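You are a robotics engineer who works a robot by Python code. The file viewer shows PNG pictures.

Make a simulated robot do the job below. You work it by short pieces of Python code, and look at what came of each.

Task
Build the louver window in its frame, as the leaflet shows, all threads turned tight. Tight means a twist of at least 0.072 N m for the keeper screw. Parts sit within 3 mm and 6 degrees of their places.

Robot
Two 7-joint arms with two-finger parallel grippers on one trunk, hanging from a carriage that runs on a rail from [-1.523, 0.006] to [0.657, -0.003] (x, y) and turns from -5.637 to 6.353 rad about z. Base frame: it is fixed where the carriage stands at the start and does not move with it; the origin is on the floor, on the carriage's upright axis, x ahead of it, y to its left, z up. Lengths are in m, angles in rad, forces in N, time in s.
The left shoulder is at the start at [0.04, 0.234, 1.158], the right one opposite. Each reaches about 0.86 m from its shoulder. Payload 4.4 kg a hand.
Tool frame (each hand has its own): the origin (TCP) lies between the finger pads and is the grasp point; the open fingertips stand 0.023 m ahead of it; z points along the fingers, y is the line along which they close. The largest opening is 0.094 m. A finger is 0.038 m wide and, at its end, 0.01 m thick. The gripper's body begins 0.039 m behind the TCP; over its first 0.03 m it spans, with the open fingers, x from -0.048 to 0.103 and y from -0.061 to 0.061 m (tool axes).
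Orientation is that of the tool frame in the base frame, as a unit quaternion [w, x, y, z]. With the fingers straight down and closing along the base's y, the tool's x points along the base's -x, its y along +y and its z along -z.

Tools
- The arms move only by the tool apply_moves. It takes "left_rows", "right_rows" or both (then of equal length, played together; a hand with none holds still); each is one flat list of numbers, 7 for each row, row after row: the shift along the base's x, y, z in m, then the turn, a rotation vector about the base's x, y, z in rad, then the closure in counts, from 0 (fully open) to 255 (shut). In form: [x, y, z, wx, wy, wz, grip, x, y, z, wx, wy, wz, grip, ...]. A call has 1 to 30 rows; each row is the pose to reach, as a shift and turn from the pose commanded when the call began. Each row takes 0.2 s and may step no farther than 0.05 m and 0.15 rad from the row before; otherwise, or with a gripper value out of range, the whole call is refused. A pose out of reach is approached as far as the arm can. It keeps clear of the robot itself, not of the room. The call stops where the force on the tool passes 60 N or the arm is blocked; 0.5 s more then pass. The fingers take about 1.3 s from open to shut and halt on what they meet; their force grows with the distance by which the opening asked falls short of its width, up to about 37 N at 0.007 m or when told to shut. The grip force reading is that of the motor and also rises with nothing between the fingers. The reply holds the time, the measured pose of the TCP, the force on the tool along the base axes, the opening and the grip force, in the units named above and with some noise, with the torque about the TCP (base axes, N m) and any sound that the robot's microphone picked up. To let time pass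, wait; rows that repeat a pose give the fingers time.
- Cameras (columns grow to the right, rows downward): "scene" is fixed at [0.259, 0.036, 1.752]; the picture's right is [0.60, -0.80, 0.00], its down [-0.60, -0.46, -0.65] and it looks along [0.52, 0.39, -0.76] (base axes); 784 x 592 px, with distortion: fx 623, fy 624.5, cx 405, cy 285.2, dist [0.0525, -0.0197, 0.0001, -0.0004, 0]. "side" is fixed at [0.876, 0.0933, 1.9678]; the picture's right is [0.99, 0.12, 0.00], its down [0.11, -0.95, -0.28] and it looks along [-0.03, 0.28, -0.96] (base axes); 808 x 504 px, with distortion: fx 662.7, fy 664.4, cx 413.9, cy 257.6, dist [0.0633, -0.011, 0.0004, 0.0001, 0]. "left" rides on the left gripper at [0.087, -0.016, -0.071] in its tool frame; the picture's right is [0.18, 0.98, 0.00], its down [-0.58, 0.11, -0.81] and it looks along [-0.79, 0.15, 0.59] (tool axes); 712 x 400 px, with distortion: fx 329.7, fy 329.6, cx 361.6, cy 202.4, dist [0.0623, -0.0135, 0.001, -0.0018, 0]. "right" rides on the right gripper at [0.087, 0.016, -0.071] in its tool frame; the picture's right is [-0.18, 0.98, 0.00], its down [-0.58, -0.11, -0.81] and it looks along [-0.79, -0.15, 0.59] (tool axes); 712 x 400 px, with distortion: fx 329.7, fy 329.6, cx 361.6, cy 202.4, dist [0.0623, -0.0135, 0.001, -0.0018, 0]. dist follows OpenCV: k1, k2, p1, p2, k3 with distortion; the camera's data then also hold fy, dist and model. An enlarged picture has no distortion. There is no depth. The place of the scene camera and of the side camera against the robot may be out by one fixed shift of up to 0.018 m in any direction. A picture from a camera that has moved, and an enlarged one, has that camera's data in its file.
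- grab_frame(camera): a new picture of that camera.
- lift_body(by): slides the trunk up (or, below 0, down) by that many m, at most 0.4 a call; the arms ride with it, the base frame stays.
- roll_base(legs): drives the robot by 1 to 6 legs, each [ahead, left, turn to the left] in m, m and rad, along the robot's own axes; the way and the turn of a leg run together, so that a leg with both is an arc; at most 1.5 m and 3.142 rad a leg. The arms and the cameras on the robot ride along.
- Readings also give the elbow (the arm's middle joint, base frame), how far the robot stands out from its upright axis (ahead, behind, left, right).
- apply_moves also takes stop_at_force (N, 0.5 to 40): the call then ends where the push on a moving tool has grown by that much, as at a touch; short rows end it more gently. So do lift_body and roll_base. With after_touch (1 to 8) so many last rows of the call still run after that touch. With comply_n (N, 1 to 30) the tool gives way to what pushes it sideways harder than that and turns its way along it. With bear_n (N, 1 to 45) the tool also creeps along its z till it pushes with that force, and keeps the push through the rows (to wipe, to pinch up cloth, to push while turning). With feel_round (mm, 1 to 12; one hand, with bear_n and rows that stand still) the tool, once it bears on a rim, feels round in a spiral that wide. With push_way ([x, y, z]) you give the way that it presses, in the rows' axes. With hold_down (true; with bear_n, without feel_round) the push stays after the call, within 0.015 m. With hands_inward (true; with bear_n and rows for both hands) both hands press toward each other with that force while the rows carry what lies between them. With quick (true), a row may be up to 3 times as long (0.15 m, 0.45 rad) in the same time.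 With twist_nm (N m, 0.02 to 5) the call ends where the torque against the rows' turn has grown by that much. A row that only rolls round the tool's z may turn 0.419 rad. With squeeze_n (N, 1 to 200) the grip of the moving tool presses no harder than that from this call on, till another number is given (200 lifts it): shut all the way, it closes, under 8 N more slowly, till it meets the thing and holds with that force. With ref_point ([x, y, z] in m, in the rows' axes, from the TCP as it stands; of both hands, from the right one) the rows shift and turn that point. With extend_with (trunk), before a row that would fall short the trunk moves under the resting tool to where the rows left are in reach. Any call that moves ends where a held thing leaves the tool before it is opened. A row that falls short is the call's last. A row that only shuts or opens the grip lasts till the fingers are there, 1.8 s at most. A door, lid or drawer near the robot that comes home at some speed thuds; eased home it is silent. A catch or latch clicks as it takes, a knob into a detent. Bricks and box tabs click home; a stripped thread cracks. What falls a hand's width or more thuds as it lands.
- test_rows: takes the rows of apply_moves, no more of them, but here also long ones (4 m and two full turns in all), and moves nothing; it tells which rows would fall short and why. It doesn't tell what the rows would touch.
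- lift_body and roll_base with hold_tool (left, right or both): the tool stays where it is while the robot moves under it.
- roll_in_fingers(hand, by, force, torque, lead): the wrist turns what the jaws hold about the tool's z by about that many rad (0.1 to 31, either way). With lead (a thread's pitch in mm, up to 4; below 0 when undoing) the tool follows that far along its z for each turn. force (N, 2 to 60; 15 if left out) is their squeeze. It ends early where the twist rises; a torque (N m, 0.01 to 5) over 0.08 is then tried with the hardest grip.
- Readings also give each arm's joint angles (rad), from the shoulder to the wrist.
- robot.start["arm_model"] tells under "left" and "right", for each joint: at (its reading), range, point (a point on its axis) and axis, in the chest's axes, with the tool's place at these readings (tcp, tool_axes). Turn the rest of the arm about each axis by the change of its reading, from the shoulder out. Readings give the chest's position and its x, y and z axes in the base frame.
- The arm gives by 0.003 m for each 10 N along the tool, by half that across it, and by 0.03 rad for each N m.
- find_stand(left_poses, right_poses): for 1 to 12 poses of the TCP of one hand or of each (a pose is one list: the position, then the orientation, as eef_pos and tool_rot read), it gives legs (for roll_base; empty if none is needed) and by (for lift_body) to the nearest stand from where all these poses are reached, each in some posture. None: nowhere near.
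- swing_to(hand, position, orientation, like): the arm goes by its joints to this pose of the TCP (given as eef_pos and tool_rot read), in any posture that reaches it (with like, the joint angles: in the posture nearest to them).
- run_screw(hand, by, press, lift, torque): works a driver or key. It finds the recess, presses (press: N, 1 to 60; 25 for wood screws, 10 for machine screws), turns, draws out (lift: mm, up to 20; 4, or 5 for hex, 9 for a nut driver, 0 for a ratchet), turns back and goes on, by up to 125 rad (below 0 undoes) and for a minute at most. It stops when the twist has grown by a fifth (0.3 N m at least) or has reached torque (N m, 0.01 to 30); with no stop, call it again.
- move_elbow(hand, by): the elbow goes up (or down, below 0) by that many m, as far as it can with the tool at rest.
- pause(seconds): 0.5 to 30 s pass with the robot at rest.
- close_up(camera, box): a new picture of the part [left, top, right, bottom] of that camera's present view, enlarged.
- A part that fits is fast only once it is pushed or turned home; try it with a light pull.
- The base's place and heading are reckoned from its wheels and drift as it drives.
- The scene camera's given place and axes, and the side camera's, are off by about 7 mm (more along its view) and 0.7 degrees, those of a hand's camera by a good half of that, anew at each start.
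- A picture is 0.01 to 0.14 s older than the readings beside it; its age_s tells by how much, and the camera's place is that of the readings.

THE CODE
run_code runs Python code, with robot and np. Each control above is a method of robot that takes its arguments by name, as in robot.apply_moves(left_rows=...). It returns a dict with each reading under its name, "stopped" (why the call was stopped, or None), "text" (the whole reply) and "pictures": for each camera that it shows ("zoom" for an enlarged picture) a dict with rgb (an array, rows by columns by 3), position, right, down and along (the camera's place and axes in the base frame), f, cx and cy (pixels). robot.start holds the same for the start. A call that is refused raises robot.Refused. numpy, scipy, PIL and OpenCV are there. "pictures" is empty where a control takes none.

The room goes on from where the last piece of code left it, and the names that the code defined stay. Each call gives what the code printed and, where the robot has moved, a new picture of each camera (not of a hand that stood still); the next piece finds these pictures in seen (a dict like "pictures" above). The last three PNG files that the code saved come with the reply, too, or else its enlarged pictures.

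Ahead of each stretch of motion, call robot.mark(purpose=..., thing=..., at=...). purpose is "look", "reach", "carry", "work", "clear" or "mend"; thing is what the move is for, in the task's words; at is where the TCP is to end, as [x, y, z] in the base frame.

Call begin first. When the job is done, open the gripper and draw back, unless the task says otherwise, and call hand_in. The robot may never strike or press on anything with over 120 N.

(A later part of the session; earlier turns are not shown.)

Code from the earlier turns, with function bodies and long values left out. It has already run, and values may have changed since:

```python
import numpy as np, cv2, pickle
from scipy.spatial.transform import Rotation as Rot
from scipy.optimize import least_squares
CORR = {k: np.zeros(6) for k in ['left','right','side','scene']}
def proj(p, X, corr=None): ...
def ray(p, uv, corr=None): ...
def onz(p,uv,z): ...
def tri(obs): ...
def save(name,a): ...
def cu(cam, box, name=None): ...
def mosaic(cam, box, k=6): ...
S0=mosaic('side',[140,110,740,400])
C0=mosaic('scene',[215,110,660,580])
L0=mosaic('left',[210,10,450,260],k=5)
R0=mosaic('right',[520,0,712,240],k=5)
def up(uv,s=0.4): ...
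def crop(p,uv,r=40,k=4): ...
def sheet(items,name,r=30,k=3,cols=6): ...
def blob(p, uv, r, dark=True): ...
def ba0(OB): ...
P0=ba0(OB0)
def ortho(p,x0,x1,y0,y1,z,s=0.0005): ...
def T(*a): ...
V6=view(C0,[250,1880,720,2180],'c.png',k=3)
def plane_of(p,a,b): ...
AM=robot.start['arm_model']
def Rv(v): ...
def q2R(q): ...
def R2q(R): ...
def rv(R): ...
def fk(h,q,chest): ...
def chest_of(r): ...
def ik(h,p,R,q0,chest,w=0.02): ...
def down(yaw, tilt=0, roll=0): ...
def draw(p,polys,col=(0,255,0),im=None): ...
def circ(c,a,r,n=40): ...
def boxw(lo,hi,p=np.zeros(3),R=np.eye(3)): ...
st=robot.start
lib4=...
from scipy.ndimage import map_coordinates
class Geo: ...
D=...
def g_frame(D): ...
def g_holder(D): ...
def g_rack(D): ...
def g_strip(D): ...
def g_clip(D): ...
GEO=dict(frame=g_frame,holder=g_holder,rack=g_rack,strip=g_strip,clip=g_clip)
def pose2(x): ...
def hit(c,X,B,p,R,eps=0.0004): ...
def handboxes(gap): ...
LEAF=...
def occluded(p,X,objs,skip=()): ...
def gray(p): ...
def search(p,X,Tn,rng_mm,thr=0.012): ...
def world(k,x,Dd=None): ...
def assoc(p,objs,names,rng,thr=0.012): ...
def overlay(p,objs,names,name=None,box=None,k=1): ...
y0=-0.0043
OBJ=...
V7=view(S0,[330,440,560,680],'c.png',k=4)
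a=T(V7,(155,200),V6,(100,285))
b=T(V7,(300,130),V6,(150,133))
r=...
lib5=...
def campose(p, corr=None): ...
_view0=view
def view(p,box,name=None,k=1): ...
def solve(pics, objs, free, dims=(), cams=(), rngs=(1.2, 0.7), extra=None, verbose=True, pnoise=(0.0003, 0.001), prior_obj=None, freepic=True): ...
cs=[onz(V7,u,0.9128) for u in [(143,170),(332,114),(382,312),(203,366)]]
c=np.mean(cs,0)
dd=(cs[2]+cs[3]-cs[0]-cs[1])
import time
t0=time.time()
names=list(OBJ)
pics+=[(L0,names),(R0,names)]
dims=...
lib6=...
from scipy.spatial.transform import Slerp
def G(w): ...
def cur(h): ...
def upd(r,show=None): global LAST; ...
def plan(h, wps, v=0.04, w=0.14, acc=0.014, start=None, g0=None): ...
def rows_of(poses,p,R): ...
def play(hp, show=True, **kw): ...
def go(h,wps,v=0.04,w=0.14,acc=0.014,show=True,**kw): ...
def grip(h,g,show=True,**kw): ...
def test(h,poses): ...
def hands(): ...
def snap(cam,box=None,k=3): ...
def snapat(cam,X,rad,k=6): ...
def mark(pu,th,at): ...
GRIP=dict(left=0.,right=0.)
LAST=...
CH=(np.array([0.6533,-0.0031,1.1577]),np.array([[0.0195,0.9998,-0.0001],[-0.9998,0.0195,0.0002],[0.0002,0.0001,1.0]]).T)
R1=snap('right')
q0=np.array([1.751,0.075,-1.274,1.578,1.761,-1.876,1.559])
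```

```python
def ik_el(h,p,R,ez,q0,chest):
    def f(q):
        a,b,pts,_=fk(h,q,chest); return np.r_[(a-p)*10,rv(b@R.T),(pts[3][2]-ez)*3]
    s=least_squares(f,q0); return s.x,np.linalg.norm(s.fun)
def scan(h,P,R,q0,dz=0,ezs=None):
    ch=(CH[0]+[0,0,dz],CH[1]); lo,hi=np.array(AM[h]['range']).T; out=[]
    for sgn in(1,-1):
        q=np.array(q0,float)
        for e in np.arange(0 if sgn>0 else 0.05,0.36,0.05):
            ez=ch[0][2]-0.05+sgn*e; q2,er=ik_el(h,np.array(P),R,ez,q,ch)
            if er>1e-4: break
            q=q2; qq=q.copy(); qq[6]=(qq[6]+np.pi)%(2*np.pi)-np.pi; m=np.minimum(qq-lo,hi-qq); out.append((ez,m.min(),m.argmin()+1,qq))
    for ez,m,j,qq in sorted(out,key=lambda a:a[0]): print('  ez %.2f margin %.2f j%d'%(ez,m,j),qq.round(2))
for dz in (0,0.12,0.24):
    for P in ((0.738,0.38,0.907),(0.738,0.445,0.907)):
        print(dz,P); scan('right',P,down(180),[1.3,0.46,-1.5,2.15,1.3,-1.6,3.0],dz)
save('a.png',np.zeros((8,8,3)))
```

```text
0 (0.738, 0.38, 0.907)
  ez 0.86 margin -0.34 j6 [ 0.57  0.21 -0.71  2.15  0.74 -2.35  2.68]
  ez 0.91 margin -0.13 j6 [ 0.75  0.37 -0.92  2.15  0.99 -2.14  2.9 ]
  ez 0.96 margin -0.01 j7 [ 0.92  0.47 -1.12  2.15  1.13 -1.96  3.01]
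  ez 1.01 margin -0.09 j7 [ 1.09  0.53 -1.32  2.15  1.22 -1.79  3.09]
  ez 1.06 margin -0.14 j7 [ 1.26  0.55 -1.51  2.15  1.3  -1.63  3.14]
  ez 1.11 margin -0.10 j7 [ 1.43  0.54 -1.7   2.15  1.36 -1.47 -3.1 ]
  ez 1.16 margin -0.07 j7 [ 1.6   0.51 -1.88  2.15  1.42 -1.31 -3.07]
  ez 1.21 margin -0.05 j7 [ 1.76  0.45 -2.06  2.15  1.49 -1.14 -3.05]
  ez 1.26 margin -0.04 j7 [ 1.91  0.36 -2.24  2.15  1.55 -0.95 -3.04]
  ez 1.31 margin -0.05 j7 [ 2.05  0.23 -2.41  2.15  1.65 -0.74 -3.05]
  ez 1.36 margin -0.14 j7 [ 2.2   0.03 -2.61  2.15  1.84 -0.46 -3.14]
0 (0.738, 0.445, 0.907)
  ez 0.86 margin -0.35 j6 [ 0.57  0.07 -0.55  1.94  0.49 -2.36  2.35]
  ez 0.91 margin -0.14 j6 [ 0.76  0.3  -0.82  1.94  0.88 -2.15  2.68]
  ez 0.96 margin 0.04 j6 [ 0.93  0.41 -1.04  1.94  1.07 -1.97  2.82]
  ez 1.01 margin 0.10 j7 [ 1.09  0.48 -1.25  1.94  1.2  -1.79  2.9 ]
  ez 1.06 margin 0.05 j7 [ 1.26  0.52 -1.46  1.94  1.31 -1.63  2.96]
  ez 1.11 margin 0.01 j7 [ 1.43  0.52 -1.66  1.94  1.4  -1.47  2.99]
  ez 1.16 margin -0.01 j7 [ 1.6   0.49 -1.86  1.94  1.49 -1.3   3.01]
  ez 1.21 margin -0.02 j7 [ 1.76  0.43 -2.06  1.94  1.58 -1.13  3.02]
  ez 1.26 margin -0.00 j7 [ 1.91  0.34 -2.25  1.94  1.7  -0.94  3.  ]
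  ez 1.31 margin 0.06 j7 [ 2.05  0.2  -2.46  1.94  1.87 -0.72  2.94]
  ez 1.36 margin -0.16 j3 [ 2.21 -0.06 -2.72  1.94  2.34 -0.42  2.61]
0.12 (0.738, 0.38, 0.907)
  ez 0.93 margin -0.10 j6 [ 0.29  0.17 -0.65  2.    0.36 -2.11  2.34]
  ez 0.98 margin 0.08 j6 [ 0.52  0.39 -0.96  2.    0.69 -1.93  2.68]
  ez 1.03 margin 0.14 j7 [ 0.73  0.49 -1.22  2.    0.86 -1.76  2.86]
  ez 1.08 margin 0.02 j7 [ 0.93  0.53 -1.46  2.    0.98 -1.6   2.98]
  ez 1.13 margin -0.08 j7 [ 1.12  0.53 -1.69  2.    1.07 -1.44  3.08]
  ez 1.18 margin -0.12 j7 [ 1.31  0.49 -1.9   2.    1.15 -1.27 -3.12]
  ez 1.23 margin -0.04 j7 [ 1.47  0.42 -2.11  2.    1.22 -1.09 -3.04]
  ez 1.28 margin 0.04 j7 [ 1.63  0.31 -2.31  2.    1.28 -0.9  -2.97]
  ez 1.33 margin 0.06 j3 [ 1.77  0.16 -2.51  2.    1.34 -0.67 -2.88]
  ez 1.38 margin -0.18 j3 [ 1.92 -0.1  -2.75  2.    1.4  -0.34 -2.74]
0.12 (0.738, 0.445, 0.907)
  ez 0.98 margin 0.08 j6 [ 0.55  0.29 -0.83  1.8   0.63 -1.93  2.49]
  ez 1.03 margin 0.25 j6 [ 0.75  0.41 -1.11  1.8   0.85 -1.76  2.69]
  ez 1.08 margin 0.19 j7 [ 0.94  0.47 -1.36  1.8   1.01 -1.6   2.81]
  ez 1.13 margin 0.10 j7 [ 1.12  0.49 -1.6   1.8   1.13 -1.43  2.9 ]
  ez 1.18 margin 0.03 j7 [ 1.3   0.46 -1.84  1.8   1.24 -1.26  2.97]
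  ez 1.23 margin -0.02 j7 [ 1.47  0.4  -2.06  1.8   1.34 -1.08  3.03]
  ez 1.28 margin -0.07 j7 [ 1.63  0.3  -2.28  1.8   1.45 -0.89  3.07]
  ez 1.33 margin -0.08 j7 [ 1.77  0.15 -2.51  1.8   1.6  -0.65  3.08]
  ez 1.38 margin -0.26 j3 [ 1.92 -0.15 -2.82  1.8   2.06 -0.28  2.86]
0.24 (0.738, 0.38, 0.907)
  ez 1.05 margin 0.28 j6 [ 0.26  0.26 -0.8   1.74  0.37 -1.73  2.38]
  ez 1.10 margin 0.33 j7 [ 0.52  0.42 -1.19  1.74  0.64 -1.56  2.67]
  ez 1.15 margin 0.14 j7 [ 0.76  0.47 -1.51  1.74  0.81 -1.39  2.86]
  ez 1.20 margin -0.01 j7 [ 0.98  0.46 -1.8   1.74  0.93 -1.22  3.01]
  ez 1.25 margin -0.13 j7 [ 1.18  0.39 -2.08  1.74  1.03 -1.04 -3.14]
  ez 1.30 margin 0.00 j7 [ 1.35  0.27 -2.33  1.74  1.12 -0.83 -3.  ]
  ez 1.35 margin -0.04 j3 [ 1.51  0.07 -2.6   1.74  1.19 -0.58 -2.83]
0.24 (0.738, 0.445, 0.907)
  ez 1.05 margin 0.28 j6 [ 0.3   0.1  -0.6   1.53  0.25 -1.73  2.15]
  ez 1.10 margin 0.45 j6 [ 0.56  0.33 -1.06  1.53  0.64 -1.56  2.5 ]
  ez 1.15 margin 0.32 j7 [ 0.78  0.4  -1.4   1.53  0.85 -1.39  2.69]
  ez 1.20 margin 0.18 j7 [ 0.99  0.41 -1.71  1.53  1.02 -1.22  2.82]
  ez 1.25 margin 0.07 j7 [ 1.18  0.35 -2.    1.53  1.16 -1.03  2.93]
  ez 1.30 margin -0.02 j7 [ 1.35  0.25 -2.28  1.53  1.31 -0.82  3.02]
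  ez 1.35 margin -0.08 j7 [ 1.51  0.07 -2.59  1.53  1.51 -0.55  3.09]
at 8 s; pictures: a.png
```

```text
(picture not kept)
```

```python
def best(h,P,R,q0,dz=0,zmin=1.02):
    ch=(CH[0]+[0,0,dz],CH[1]); lo,hi=np.array(AM[h]['range']).T; out=[]
    for sgn in(1,-1):
        q=np.array(q0,float)
        for e in np.arange(0 if sgn>0 else 0.02,0.36,0.02):
            ez=ch[0][2]-0.1+sgn*e; q2,er=ik_el(h,np.array(P),R,ez,q,ch)
            if er>1e-4: break
            q=q2; qq=q.copy(); qq[6]=(qq[6]+np.pi)%(2*np.pi)-np.pi; m=np.minimum(qq-lo,hi-qq)
            if ez>=zmin: out.append((m.min(),ez,m.argmin()+1,qq))
    ok=[o[1] for o in out if o[0]>0.03]; b=max(out,key=lambda a:a[0]) if out else None
    if b: print(np.round(P,3),'best %.2f ez %.2f j%d'%b[:3],b[3].round(2),'ok',np.round(sorted(ok),2))
    return b
for dz in (0.12,0.2):
    print(dz)
    for P in ((0.684,0.445,0.907),(0.684,0.38,0.907),(0.684,0.445,0.985),(0.738,0.38,0.96),(0.738,0.445,0.96),(0.857,0.361,0.92),(0.857,0.425,0.92),(0.857,0.361,0.97),(0.857,0.489,0.92)):
        best('right',P,down(180),[1.3,0.46,-1.5,2.15,1.3,-1.6,3.0],dz)
test('right',[((0.70,0.42,1.03),down(215)),((0.738,0.445,0.96),down(180)),((0.738,0.445,0.907),down(180)),((0.738,0.445,1.0),down(180)),((0.80,0.38,1.01),down(260)),((0.87,0.45,1.01),down(340)),((0.865,0.553,0.98),down(360)),((0.865,0.553,0.92),down(360))])
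```

```text
0.12
[0.684 0.445 0.907] best 0.22 ez 1.04 j7 [ 0.83  0.31 -1.22  1.72  0.88 -1.73  2.78] ok [1.04 1.06 1.08 1.1  1.12]
[0.684 0.38  0.907] best 0.13 ez 1.32 j7 [ 1.74  0.05 -2.43  1.92  1.42 -0.72 -2.87] ok [1.04 1.24 1.26 1.28 1.3  1.32 1.34]
[0.684 0.445 0.985] best 0.13 ez 1.08 j7 [ 0.96  0.32 -1.2   1.83  1.03 -1.83  2.88] ok [1.04 1.06 1.08 1.1  1.12]
[0.738 0.38  0.96 ] best 0.10 ez 1.04 j7 [ 0.77  0.47 -1.14  2.08  0.94 -1.89  2.9 ] ok [1.04 1.06 1.34 1.36 1.38]
[0.738 0.445 0.96 ] best 0.19 ez 1.08 j7 [ 0.93  0.46 -1.22  1.88  1.03 -1.76  2.81] ok [1.04 1.06 1.08 1.1  1.12 1.14 1.16 1.18]
[0.857 0.361 0.92 ] best 0.29 ez 1.06 j7 [ 0.62  0.8  -1.06  2.17  0.92 -1.7   2.71] ok [1.04 1.06 1.08 1.1  1.12 1.14 1.16 1.18]
[0.857 0.425 0.92 ] best 0.37 ez 1.08 j6 [ 0.78  0.75 -1.14  1.97  1.   -1.64  2.63] ok [1.04 1.06 1.08 1.1  1.12 1.14 1.16 1.18 1.2  1.22 1.24 1.26 1.28 1.3 ]
[0.857 0.361 0.97 ] best 0.22 ez 1.08 j6 [ 0.71  0.82 -1.04  2.25  1.04 -1.79  2.77] ok [1.04 1.06 1.08 1.1  1.12 1.14 1.16 1.18 1.2 ]
[0.857 0.489 0.92 ] best 0.44 ez 1.12 j7 [ 1.    0.7  -1.33  1.75  1.12 -1.5   2.56] ok [1.04 1.06 1.08 1.1  1.12 1.14 1.16 1.18 1.2  1.22 1.24 1.26 1.28 1.3  1.32]
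0.2
[0.684 0.445 0.907] best 0.35 ez 1.08 j7 [ 0.68  0.26 -1.18  1.56  0.72 -1.62  2.65] ok [1.04 1.06 1.08 1.1  1.12 1.14 1.16 1.18 1.2 ]
[0.684 0.38  0.907] best 0.26 ez 1.04 j6 [ 0.48  0.27 -1.07  1.76  0.55 -1.75  2.66] ok [1.04 1.06 1.08 1.1  1.12 1.28 1.3  1.32]
[0.684 0.445 0.985] best 0.22 ez 1.12 j7 [ 0.83  0.31 -1.22  1.72  0.88 -1.72  2.78] ok [1.06 1.08 1.1  1.12 1.14 1.16 1.18 1.2 ]
[0.738 0.38  0.96 ] best 0.23 ez 1.08 j6 [ 0.6   0.45 -1.12  1.95  0.75 -1.78  2.76] ok [1.04 1.06 1.08 1.1  1.12 1.14 1.34 1.36 1.38]
[0.738 0.445 0.96 ] best 0.30 ez 1.10 j6 [ 0.71  0.4  -1.12  1.75  0.81 -1.71  2.65] ok [1.04 1.06 1.08 1.1  1.12 1.14 1.16 1.18 1.2  1.22 1.24]
[0.857 0.361 0.92 ] best 0.41 ez 1.10 j6 [ 0.45  0.73 -1.02  2.01  0.75 -1.59  2.58] ok [1.04 1.06 1.08 1.1  1.12 1.14 1.16 1.18 1.2  1.22]
[0.857 0.425 0.92 ] best 0.47 ez 1.12 j7 [ 0.63  0.69 -1.12  1.82  0.86 -1.52  2.53] ok [1.04 1.06 1.08 1.1  1.12 1.14 1.16 1.18 1.2  1.22 1.24 1.26 1.28 1.3  1.32]
[0.857 0.361 0.97 ] best 0.33 ez 1.12 j6 [ 0.53  0.77 -1.02  2.12  0.84 -1.68  2.65] ok [1.04 1.06 1.08 1.1  1.12 1.14 1.16 1.18 1.2  1.22 1.24]
[0.857 0.489 0.92 ] best 0.55 ez 1.14 j6 [ 0.78  0.62 -1.2   1.6   0.95 -1.46  2.44] ok [1.04 1.06 1.08 1.1  1.12 1.14 1.16 1.18 1.2  1.22 1.24 1.26 1.28 1.3  1.32 1.34]
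every row is in reach
at 8 s; pictures: scene, side
```

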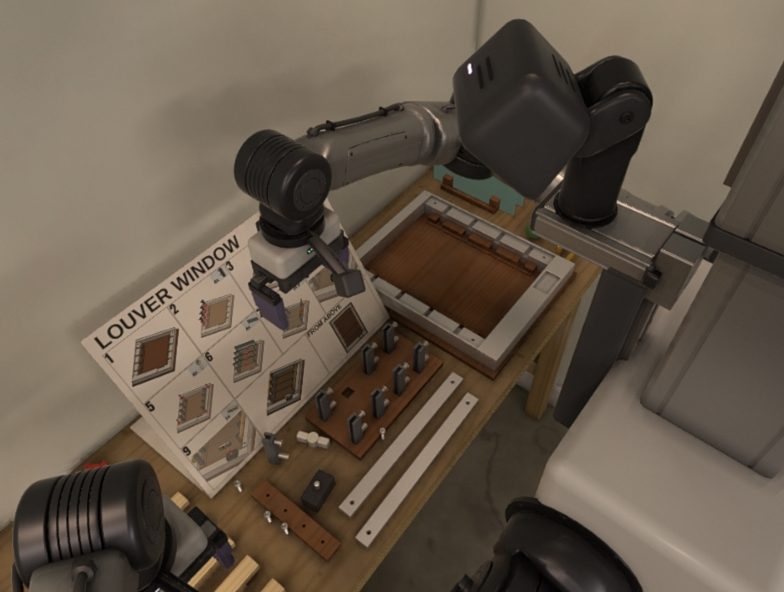

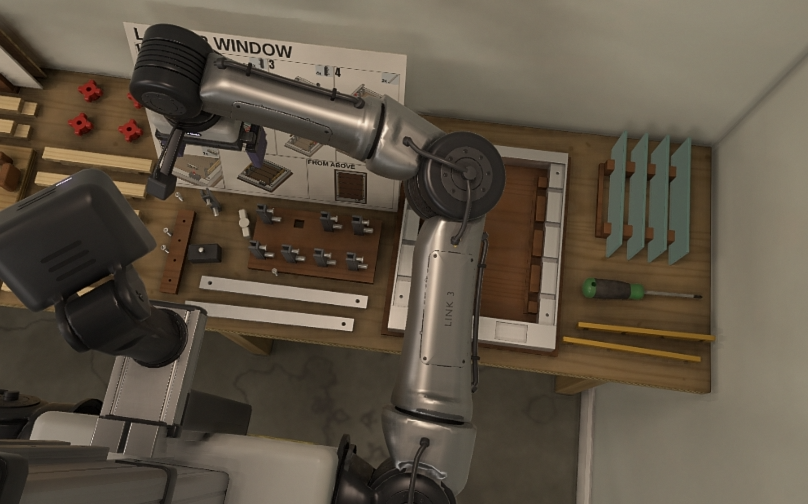

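```python
mark('reach','first clip',[0.738,0.445,0.907])
r=upd(robot.lift_body(by=0.2,hold_tool='right'),['left','right']); print(r['chest position'],r['trunk travel left (down, up)'])
CH1=chest_of(r)
R2=snap('right'); L2=snap('left')
test('right',[((0.67,0.40,1.05),down(228)),((0.738,0.445,0.965),down(180)),((0.738,0.445,0.907),down(180))])
r=go('right',[((0.67,0.40,1.05),down(228),G(0.06))])
R3=snap('right'); C3=snapat('scene',cur('right')[0],45)
overlay(R3,OBJ,list(OBJ),'a.png',k=0.7)
```

```text
L t 11.9 p [0.2657 0.3067 1.3499] yaw -91.13 z [ 0.  0. -1.] F [-0.4, 0.0, -0.5] M [0.01, 0.0, -0.02] gap 0.0941 gf 0.1 q [ 0.27  2.01  0.01  2.31  2.08 -1.5   0.67] el [0.08 0.04 1.52]
R t 11.9 p [0.5856 0.441  1.1746] yaw -91.30 z [ 0.  0. -1.] F [-0.3, 0.1, -0.3] M [0.02, 0.0, 0.01] gap 0.0942 gf 0.2 q [ 1.46  0.12 -1.51  1.71  1.47 -1.64  1.58] el [0.91 0.41 1.31]
[0.653, -0.0022, 1.3582] [-0.575, 0.195]
every row is in reach
R t 14.3 p [0.6702 0.3997 1.0514] yaw -131.95 z [-0.002  0.004 -1.   ] F [-0.4, -0.4, -0.6] M [0.0, 0.0, 0.01] gap 0.0638 gf 0.0 q [ 1.23  0.35 -1.62  1.93  1.21 -1.53  2.3 ] el [1.   0.37 1.24]
  stopped: None {"right joints allow a turn about the tool's z of": [0.873, -5.411]}
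at 14 s; pictures: scene, right, left, side, a.png
```

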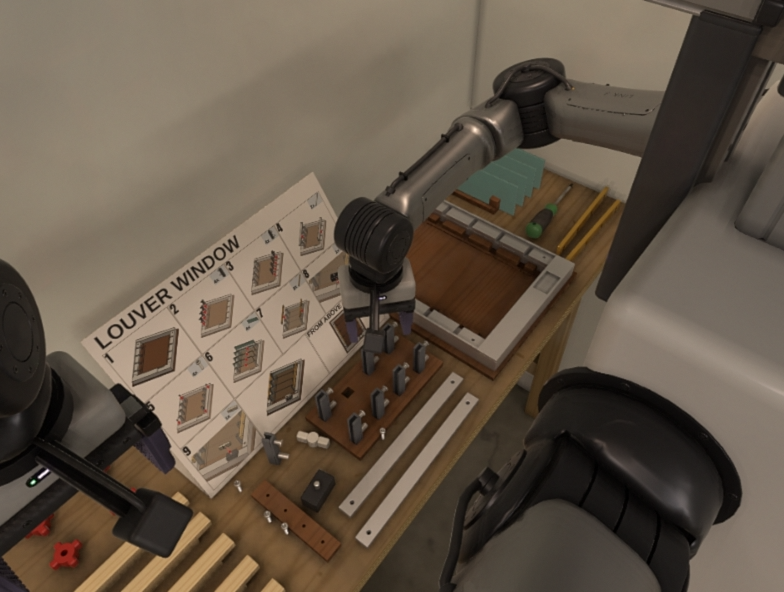

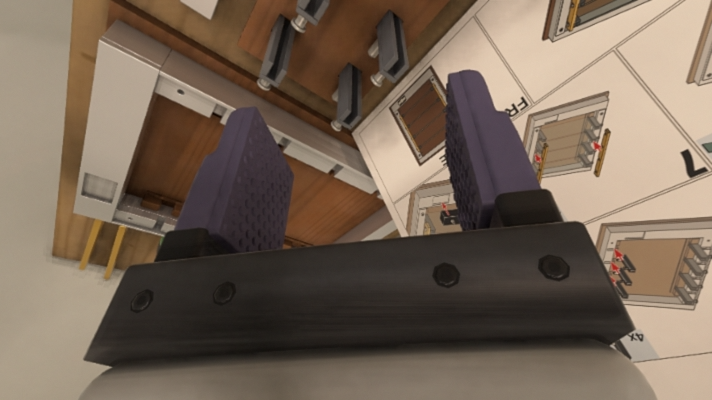

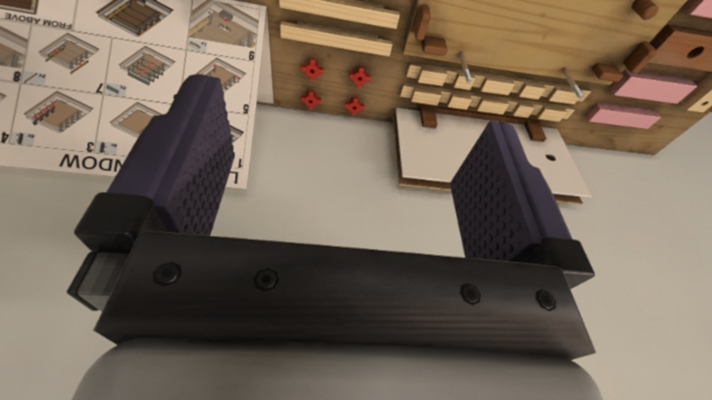

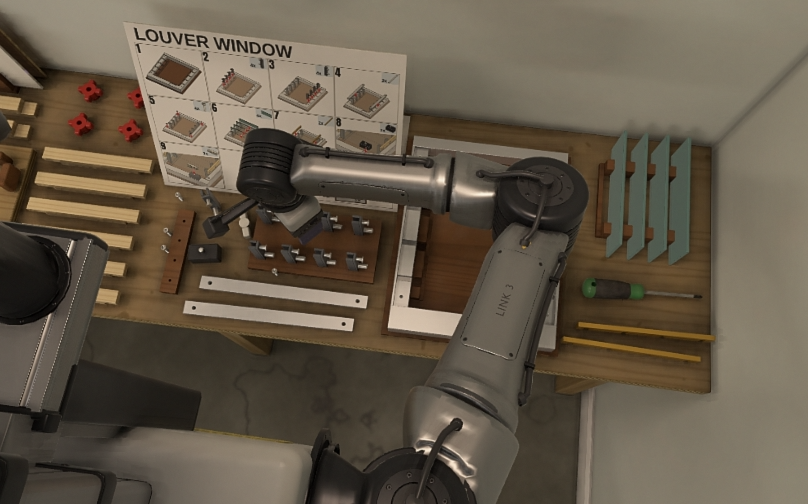

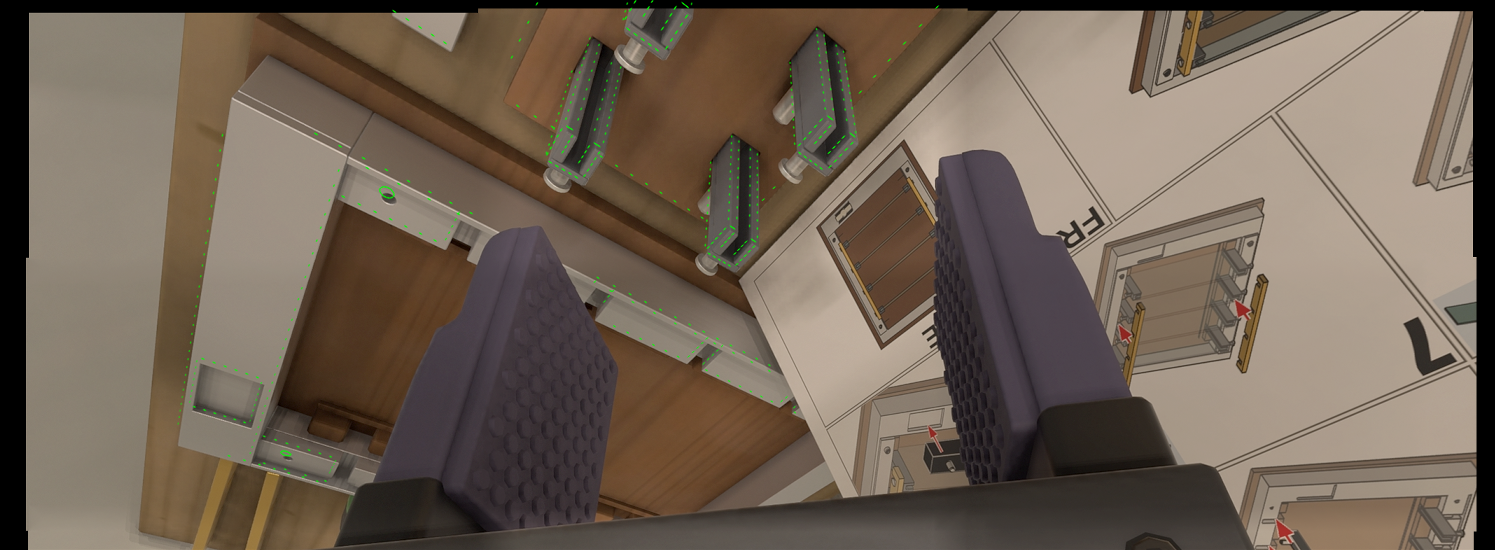

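```python
def qnow(h): return np.array(LAST[h+'_joint angles'])
def swing(h,P,R,ez=None,like=None,dry=False,show=True):
    ch=chest_of(LAST); q0=qnow(h)
    if like is None:
        qq=q0.copy(); p0,R0=cur(h); d=rv(R0.T@R)
        like,er=ik_el(h,np.array(P,float),R,ez,qq,ch); assert er<1e-3,er
    pth=np.array([fk(h,q0+(like-q0)*t,ch)[0] for t in np.linspace(0,1,7)])
    if dry: print(np.round(like,2)); print(pth); return like
    return upd(robot.swing_to(hand=h,position=[float(x) for x in P],orientation=R2q(R),like=[float(x) for x in like]),h if show else None)
lk=swing('right',(0.738,0.445,0.965),down(179.8),ez=1.12,dry=True)
assert abs(lk[6])<2.9
r=swing('right',(0.738,0.445,0.965),down(179.8),like=lk)
R4=snap('right'); C4=snapat('scene',cur('right')[0],45)
overlay(R4,OBJ,list(OBJ),'a.png',k=0.7); view(C4,[0,0,540,540],'b.png',1.5)
```

```text
[ 0.79  0.44 -1.22  1.76  0.88 -1.65  2.72]
[[0.6707 0.4013 1.0519]
 [0.6737 0.4113 1.0417]
 [0.6801 0.4207 1.0298]
 [0.6898 0.4293 1.0162]
 [0.7027 0.4366 1.0008]
 [0.7188 0.4419 0.9837]
 [0.738  0.445  0.965 ]]
R t 16.0 p [0.7382 0.4461 0.9646] yaw 179.43 z [-0.004  0.    -1.   ] F [-0.4, 1.2, 0.1] M [0.0, 0.03, -0.03] gap 0.0599 gf 0.2 q [ 0.76  0.43 -1.18  1.76  0.86 -1.68  2.7 ] el [1.02 0.28 1.11]
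at 16 s; pictures: scene, right, side, a.png, b.png
```

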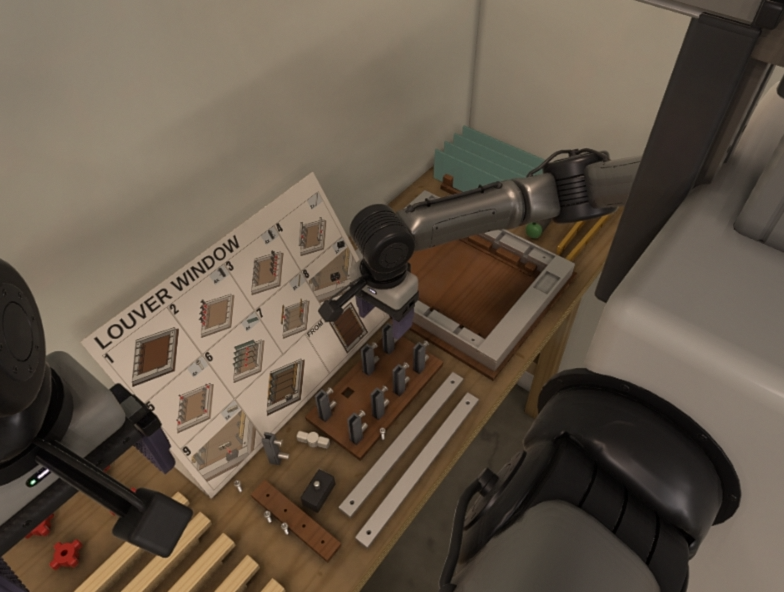

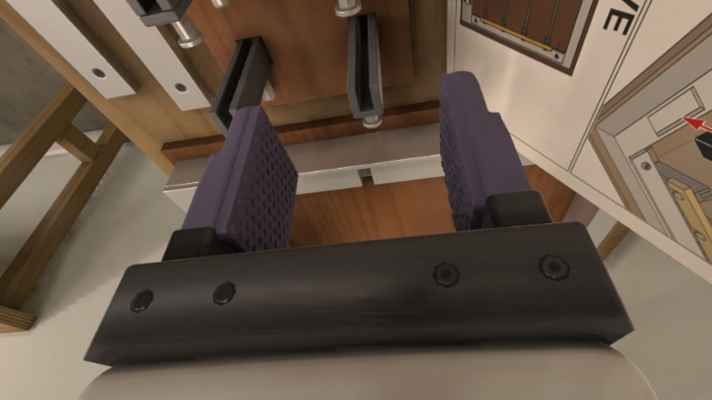

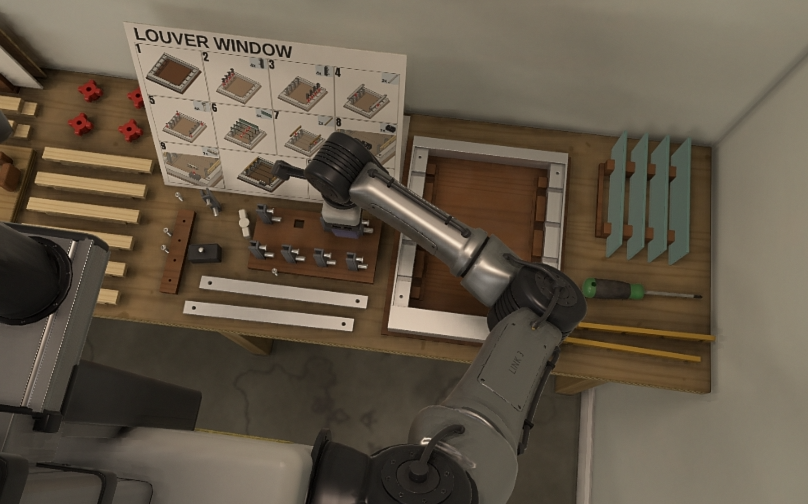

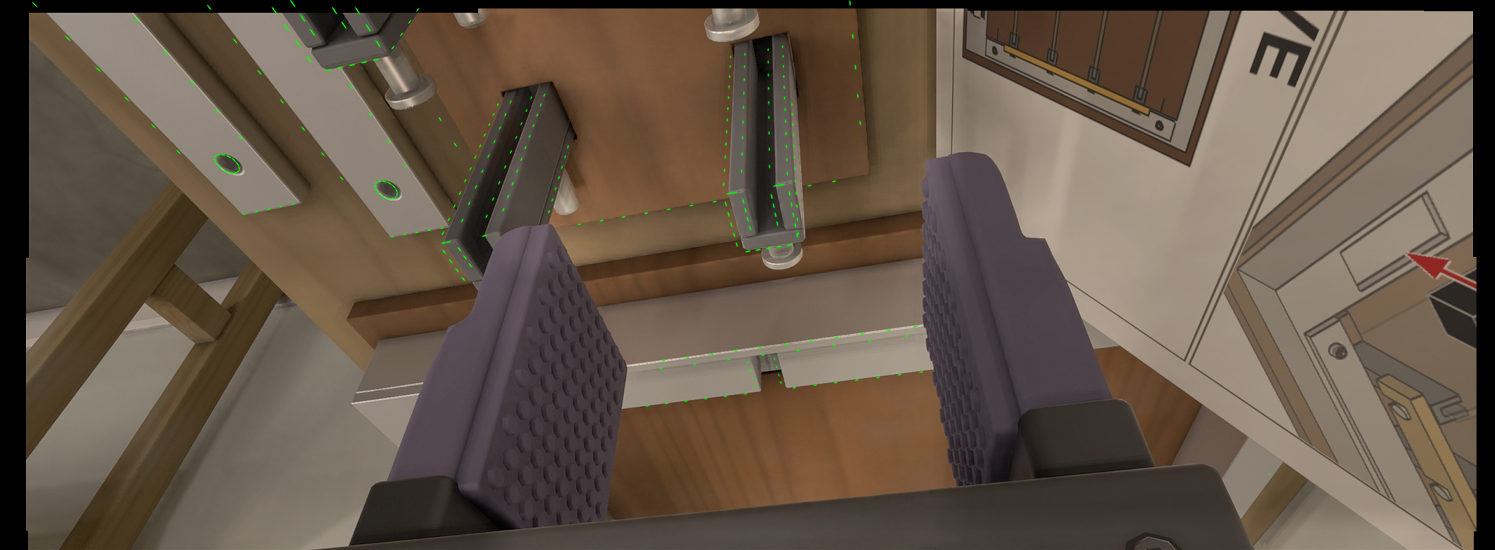

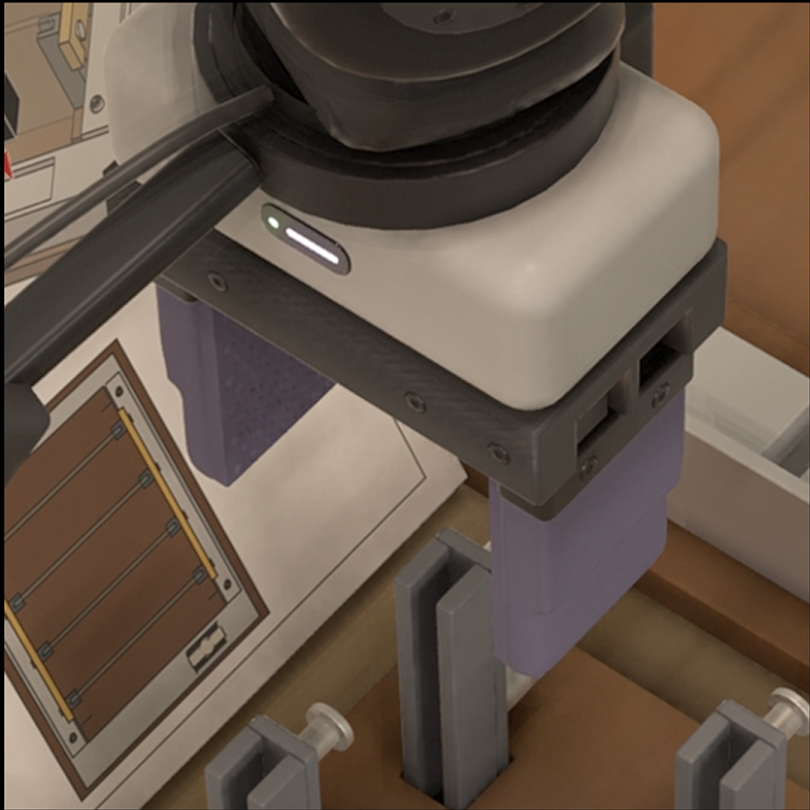

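```python
names=list(OBJ)
for p in (L0,R0): p['sig']=(0.004,0.005)
HP=[R1,R2,R3,R4]
for p in HP:
    p['sig']=(0.004,0.004)
    solve([(p,names)],OBJ,{},rngs=(5,3,1.5,0.8)); print(p['dc'])
    del p['sig']
keep={id(p):campose(p) for p in HP}
# move scene and hand-eye so that the fitted camera poses agree with the readings
def align(HP,cam='right'):
    fit=[campose(p) for p in HP]
    def f(x):
        Q=Rv([0,0,x[3]]); r=[]
        for p,(R,c) in zip(HP,fit):
            d=p['dc']; p['dc']=np.zeros(6); R2,c2=campose(p,x[4:10]); p['dc']=d
            c1=Q@(c-[0.8,0.45,0.9])+[0.8,0.45,0.9]+x[:3]; r+=list((c1-c2)/0.0006)+list(rv(Q@R@R2.T)/0.0015)
        return np.r_[r,x[4:7]/0.003,x[7:]/0.005]
    s=least_squares(f,np.r_[np.zeros(4),CORR[cam]],x_scale=1e-3); x=s.x; print(x, '\n',s.fun[:-6].reshape(-1,6).round(1))
    Q=Rv([0,0,x[3]]); mv=lambda c:Q@(c-[0.8,0.45,0.9])+[0.8,0.45,0.9]+x[:3]
    def setcorr(p,R,c):
        campose(p); R0=p['_R']; return np.r_[R0.T@(c-p['position']),rv(R0.T@R)]
    old={id(p):campose(p) for p in [S0,C0,L0,R0]+HP}
    for n in OBJ: OBJ[n][1][:3]=mv(OBJ[n][1][:3]); OBJ[n][1][5]+=x[3]
    CORR[cam]=x[4:10].copy()
    for p in (S0,C0): R,c=old[id(p)]; CORR[p['cam']]=setcorr(p,Q@R,mv(c))
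    for p in [L0,R0]+HP: R,c=old[id(p)]; p['dc']=setcorr(p,Q@R,mv(c))-CORR[p['cam']]
align(HP)
pics=[(p,names) for p in [S0,C0,L0,R0]+HP]
sd=solve(pics,OBJ,{n:[0,1,2,5] for n in names},dims,['side','scene','left','right'],rngs=(1.0,0.7))
print({k:round(float(D[k]),2) for k in dims}); print(CORR)
for n in names: print(n,OBJ[n][1],[round(sd[('o',n,i)]*1e3,1) for i in (0,1,2)])
for p in HP: print(p['dc'])
overlay(R4,OBJ,list(OBJ),'a.png',[500,0,1500,700],k=1.4)
```

```text
fit [('right', 133, 0.27)]
[ 0.0018 -0.0022 -0.0018  0.0009  0.0016  0.001 ]
fit [('right', 132, 0.28)]
[ 0.0013 -0.0025 -0.0014  0.0011  0.0011  0.001 ]
fit [('right', 507, 0.72)]
[-0.0008 -0.0017 -0.0003  0.0008 -0.0005  0.003 ]
fit [('right', 263, 0.71)]
[-0.001   0.0006  0.0008  0.0011 -0.0024  0.0035]
[-0.0004  0.0038  0.0003  0.0043  0.002   0.0014  0.0019  0.0011 -0.0013  0.002 ] 
 [[-0.8 -0.1  0.1  0.1  0.1  1.3]
 [ 0.1  0.  -0.7 -0.1 -0.1  1. ]
 [ 1.  -0.1 -0.7  0.3  0.1 -0.6]
 [-0.3  0.2  1.3 -0.2  0.1 -1.9]]
fit [('side', 1278, 0.34), ('scene', 1393, 0.33), ('left', 736, 0.47), ('right', 573, 0.72), ('right', 128, 0.3), ('right', 128, 0.26), ('right', 495, 0.49), ('right', 261, 0.64)]
{'uo': 137.93, 'ul': 134.15, 'uj': 109.21, 'uh': 122.47, 'vh': 128.01, 've': 145.52, 'vn': 183.85, 'vf': 165.93, 'sw': 4.73, 'zj': -4.89, 'pu0': 39.12, 'pu1': 90.79, 'pv0': -179.9, 'pv1': -150.33, 'rh': 2.61, 'hx': 109.85, 'hy': 58.7, 'kx': 14.0, 'ky': 75.0, 'kr': 2.25, 'sl': 144.66, 'sb': 11.02, 'sh': 127.99, 'sr': 3.22, 'cx': 7.74, 'cy': 6.82, 'cs': 3.02, 'cb': 3.88}
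{'left': array([ 0.0012, -0.0002, -0.0007, -0.0021,  0.0014, -0.0001]), 'right': array([ 0.0018,  0.0019,  0.0021,  0.0008, -0.0037,  0.0044]), 'side': array([ 0.006 ,  0.0022,  0.0054, -0.0056,  0.003 , -0.0058]), 'scene': array([-0.0008,  0.0048,  0.0171,  0.0066, -0.0061, -0.0029])}
frame [ 0.9584  0.4622  0.8794  0.      0.     -0.003 ] [np.float64(0.5), np.float64(0.9), np.float64(2.3)]
holder [ 0.6731  0.4142  0.8495  0.      0.     -0.0024] [np.float64(0.4), np.float64(0.3), np.float64(2.3)]
rack [ 0.438   0.3738  0.8499  0.      0.     -0.0029] [np.float64(0.4), np.float64(0.7), np.float64(2.3)]
sA [ 0.6328  0.3242  0.8465  0.      0.     -0.0029] [np.float64(0.4), np.float64(0.3), np.float64(2.3)]
sB [0.6151 0.2801 0.8464 0.     0.     0.0133] [np.float64(0.4), np.float64(0.4), np.float64(2.3)]
c00 [0.584  0.3834 0.9125 0.     0.     0.0091] [np.float64(0.4), np.float64(0.4), np.float64(2.3)]
c01 [0.5842 0.4484 0.9125 0.     0.     0.0018] [np.float64(0.4), np.float64(0.4), np.float64(2.3)]
c10 [0.638  0.3833 0.9124 0.     0.     0.0038] [np.float64(0.4), np.float64(0.3), np.float64(2.3)]
c20 [0.692  0.3831 0.9124 0.     0.     0.0014] [np.float64(0.4), np.float64(0.3), np.float64(2.3)]
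c21 [0.6922 0.4481 0.9124 0.     0.     0.013 ] [np.float64(0.4), np.float64(0.3), np.float64(2.3)]
c30 [ 0.7461  0.3828  0.9125  0.      0.     -0.009 ] [np.float64(0.4), np.float64(0.4), np.float64(2.3)]
c31 [0.7462 0.4479 0.9125 0.     0.     0.0026] [np.float64(0.4), np.float64(0.4), np.float64(2.3)]
cL [ 0.4864  0.4625  0.9125  0.      0.     -1.1381] [np.float64(0.5), np.float64(0.6), np.float64(2.3)]
[ 0.0002 -0.0001 -0.     -0.0001  0.0011 -0.0006]
[-0.     -0.0001  0.      0.0003  0.0005 -0.0005]
[-0.0002 -0.0002  0.0004  0.0002 -0.0008  0.0004]
[ 0.0001  0.0003 -0.0004 -0.0004 -0.001   0.0009]
at 16 s; pictures: a.png
```

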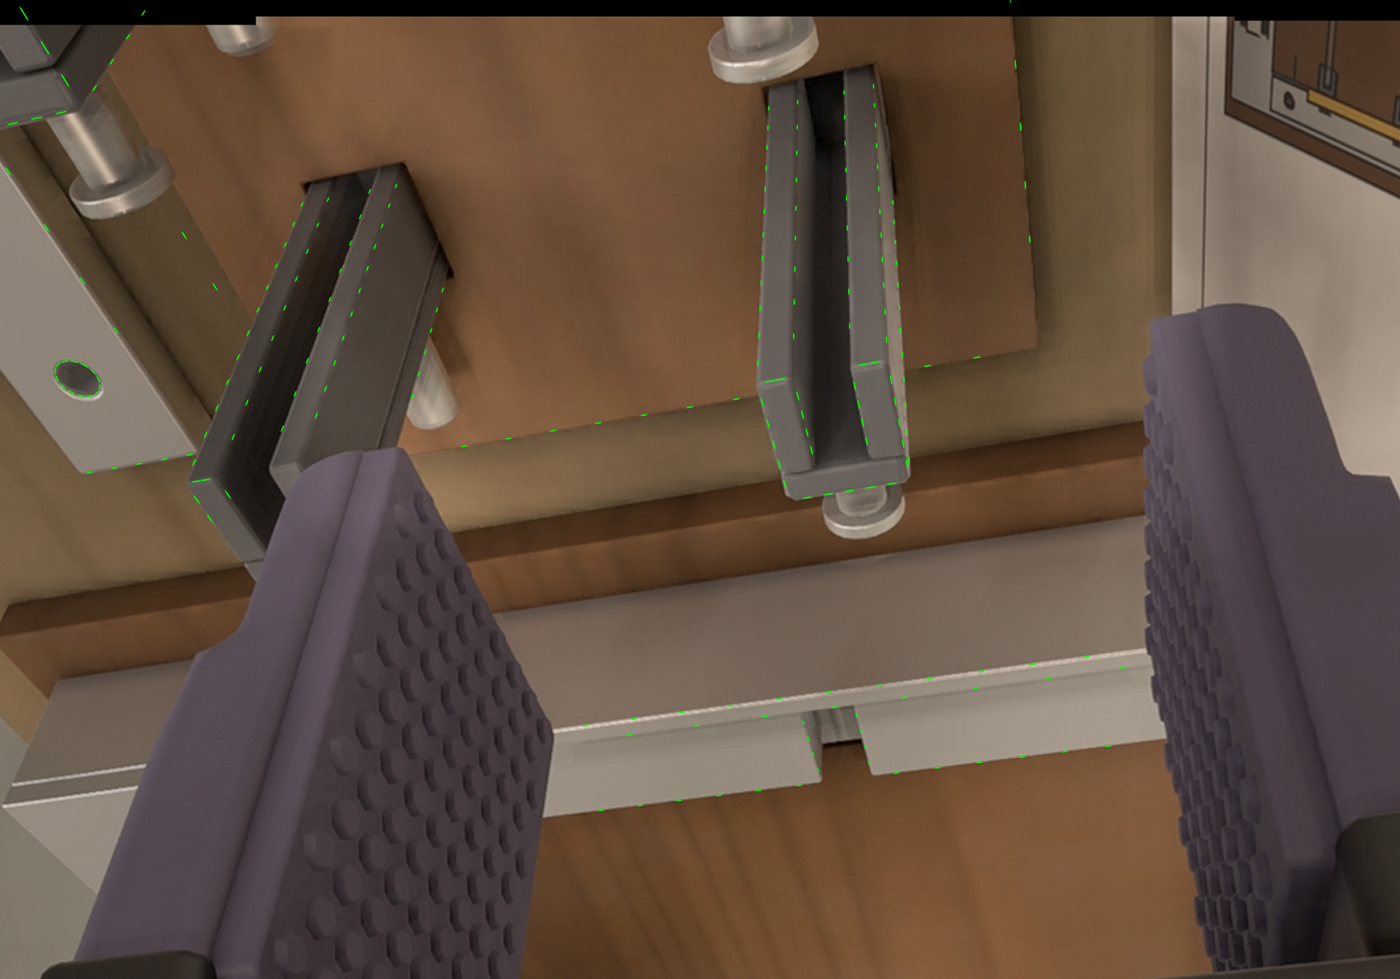

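```python
HB=snap('right',[100,40,640,330],k=3)
A1=view(R2,[250,130,2000,790],'a.png',k=0.85); A2=view(HB,[0,0,1620,870],'b.png',k=0.95)
print(R2['hands'][1][2],HB['hands'][1][2])
```

```text
0.0942 0.0599
at 16 s; pictures: a.png, b.png
```

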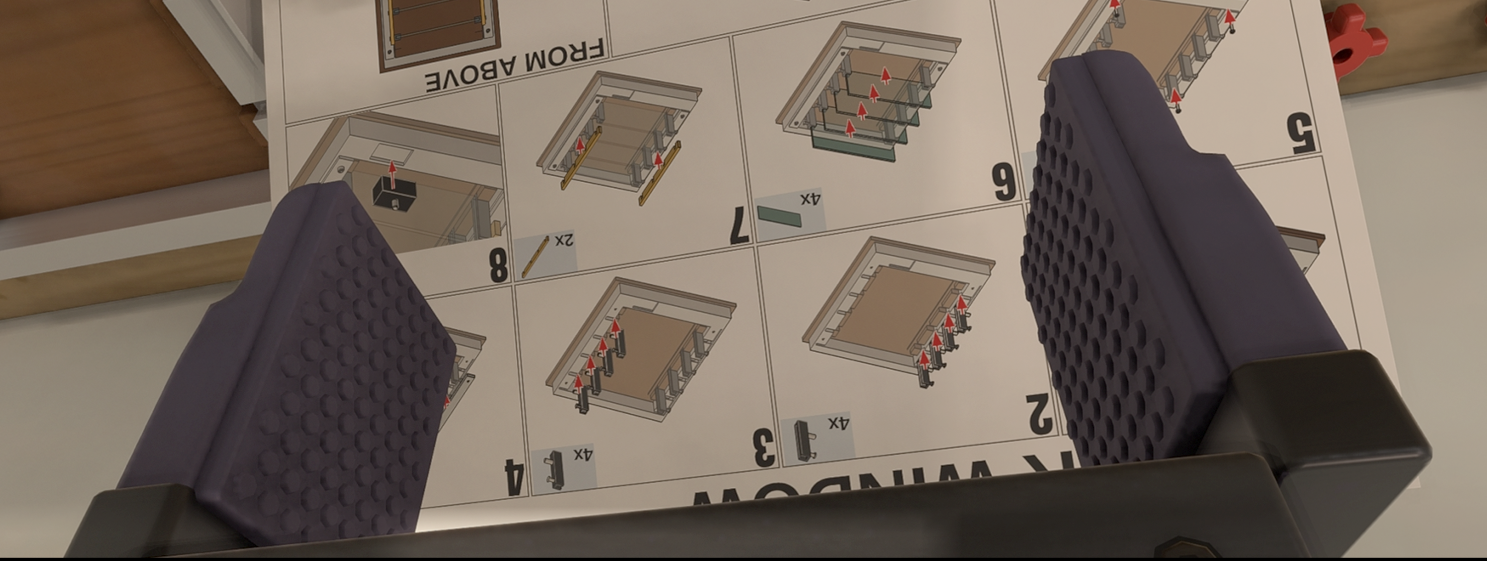

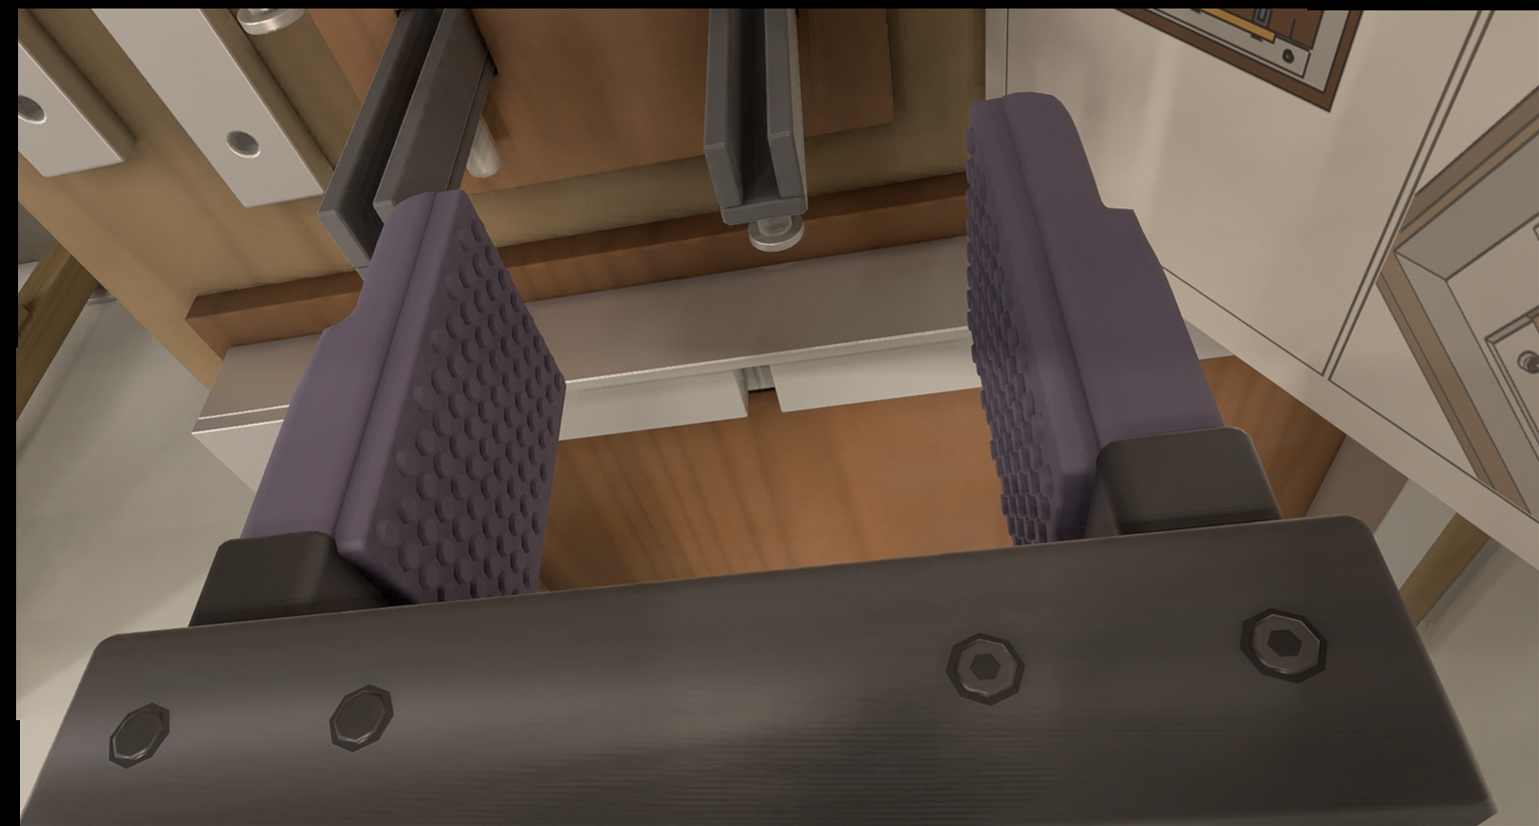

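```python
for p in HP:
    a,Q=p['tcp']; campose(p); print(Q.T@(p['position']-a), rv(Q.T@p['_R']))
NOM={'right':(np.mean([p['tcp'][1].T@(p['position']-p['tcp'][0]) for p in HP],0), Rot.from_matrix([p['tcp'][1].T@p['_R'] for p in HP]).mean().as_matrix())}
def toolpic(p,shift=(0,0,0)):
    q={k:v for k,v in p.items() if k not in('_R','_key','dc','hands')}; c,R=NOM[p['cam']]
    q.update(position=c+np.array(shift,float),right=R[:,0],down=R[:,1],along=R[:,2]); return q
FF=[('tip',-1,(345,181),(463,190)),('tip',1,(1054,59),(974,101)),('far',-1,(456,343),(566,380)),('step',-1,(210,304),(324,330)),('step',1,(1226,155),(1133,210)),('base',-1,(96,493),(220,542)),('base',1,(1367,351),(1243,429))]
for n,s,a,b in FF:
    print(n,s,T(toolpic(A1,(0,-s*0.0942/2,0)),a,toolpic(A2,(0,-s*0.0599/2,0)),b))
tp=toolpic(A2)
for u in [(139,735),(361,718),(985,668),(1284,645),(1363,517),(107,637)]:
    c,d=ray(tp,u); print(c+d*(0.025-c[0])/d[0])
```

```text
[ 0.0863  0.0159 -0.0714] [-0.6773 -0.8155  1.6125]
[ 0.0862  0.0155 -0.0715] [-0.6781 -0.8159  1.6101]
[ 0.0862  0.0168 -0.0714] [-0.6786 -0.8153  1.6083]
[ 0.0866  0.016  -0.0705] [-0.6796 -0.8162  1.6086]
tip -1 (array([ 0.0163, -0.0015,  0.026 ]), array([0.0001, 0.0001]))
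tip 1 (array([0.0172, 0.0015, 0.0254]), array([0., 0.]))
far -1 (array([-0.0193, -0.0005,  0.0251]), array([0.0001, 0.0001]))
step -1 (array([ 0.0174, -0.0133,  0.0029]), array([0., 0.]))
step 1 (array([0.0181, 0.0134, 0.0022]), array([0., 0.]))
base -1 (array([ 0.0187, -0.0149, -0.0255]), array([0., 0.]))
base 1 (array([ 0.0183,  0.0153, -0.0252]), array([0., 0.]))
[ 0.025  -0.0394 -0.0466]
[ 0.025  -0.0216 -0.0466]
[ 0.025   0.0219 -0.0465]
[ 0.025   0.0398 -0.0465]
[ 0.025   0.0473 -0.0381]
[ 0.025 -0.046 -0.038]
at 16 s; pictures: none, as the robot has not moved
```

```python
def tcp_fit(p):
    R,c=campose(p); c0,R0=NOM[p['cam']]; d=CORR[p['cam']]; Rc=R0@Rv(d[3:]); cc=c0+R0@d[:3]
    Q=R@Rc.T; return c-Q@cc,Q
def err_of(p):
    a,Q=tcp_fit(p); b,R=p['tcp']; return a-b, Q@R.T
def aim(p,P,R):
    # target in the readings' terms, given the offset that picture p shows
    e,E=err_of(p); return np.array(P)-e, E.T@R
print(err_of(R4)[0],rv(err_of(R4)[1]))
c=OBJ['c31'][1]; P,R=aim(R4,c[:3]+[-0.008,0,-0.005],down(179.85))
r=go('right',[(P+[0,0,0.03],R,G(0.035)),(P,R,G(0.030))],v=0.02)
r=grip('right',255,squeeze_n=20)
R5=snap('right'); save('a.png',view(R5,[500,0,1600,780])['rgb'])
```

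```text
[-0.0003  0.0001 -0.0001] [-0.0001 -0.0015 -0.0002]
R t 17.3 p [0.7391 0.4478 0.9065] yaw -179.89 z [ 0.    -0.002 -1.   ] F [0.7, -0.6, 0.3] M [0.02, 0.0, 0.01] gap 0.0304 gf 0.0 q [ 0.7   0.4  -1.21  1.63  0.79 -1.56  2.63] el [1.01 0.27 1.09]
  stopped: None {"right joints allow a turn about the tool's z of": [1.047, -6.109]}
R t 18.9 p [0.7391 0.4477 0.907 ] yaw -179.89 z [ 0.    -0.002 -1.   ] F [-0.3, -0.3, -0.2] M [-0.01, -0.01, -0.01] gap 0.0137 gf 17.9 q [ 0.7   0.4  -1.21  1.63  0.79 -1.56  2.63] el [1.01 0.27 1.09]
  stopped: None {'left_mean force': [0.07, -0.13, -0.03], 'right_mean force': [0.05, -0.1, -0.08], "right joints allow a turn about the tool's z of": [1.047, -6.109]}
at 19 s; pictures: scene, right, side, a.png
```

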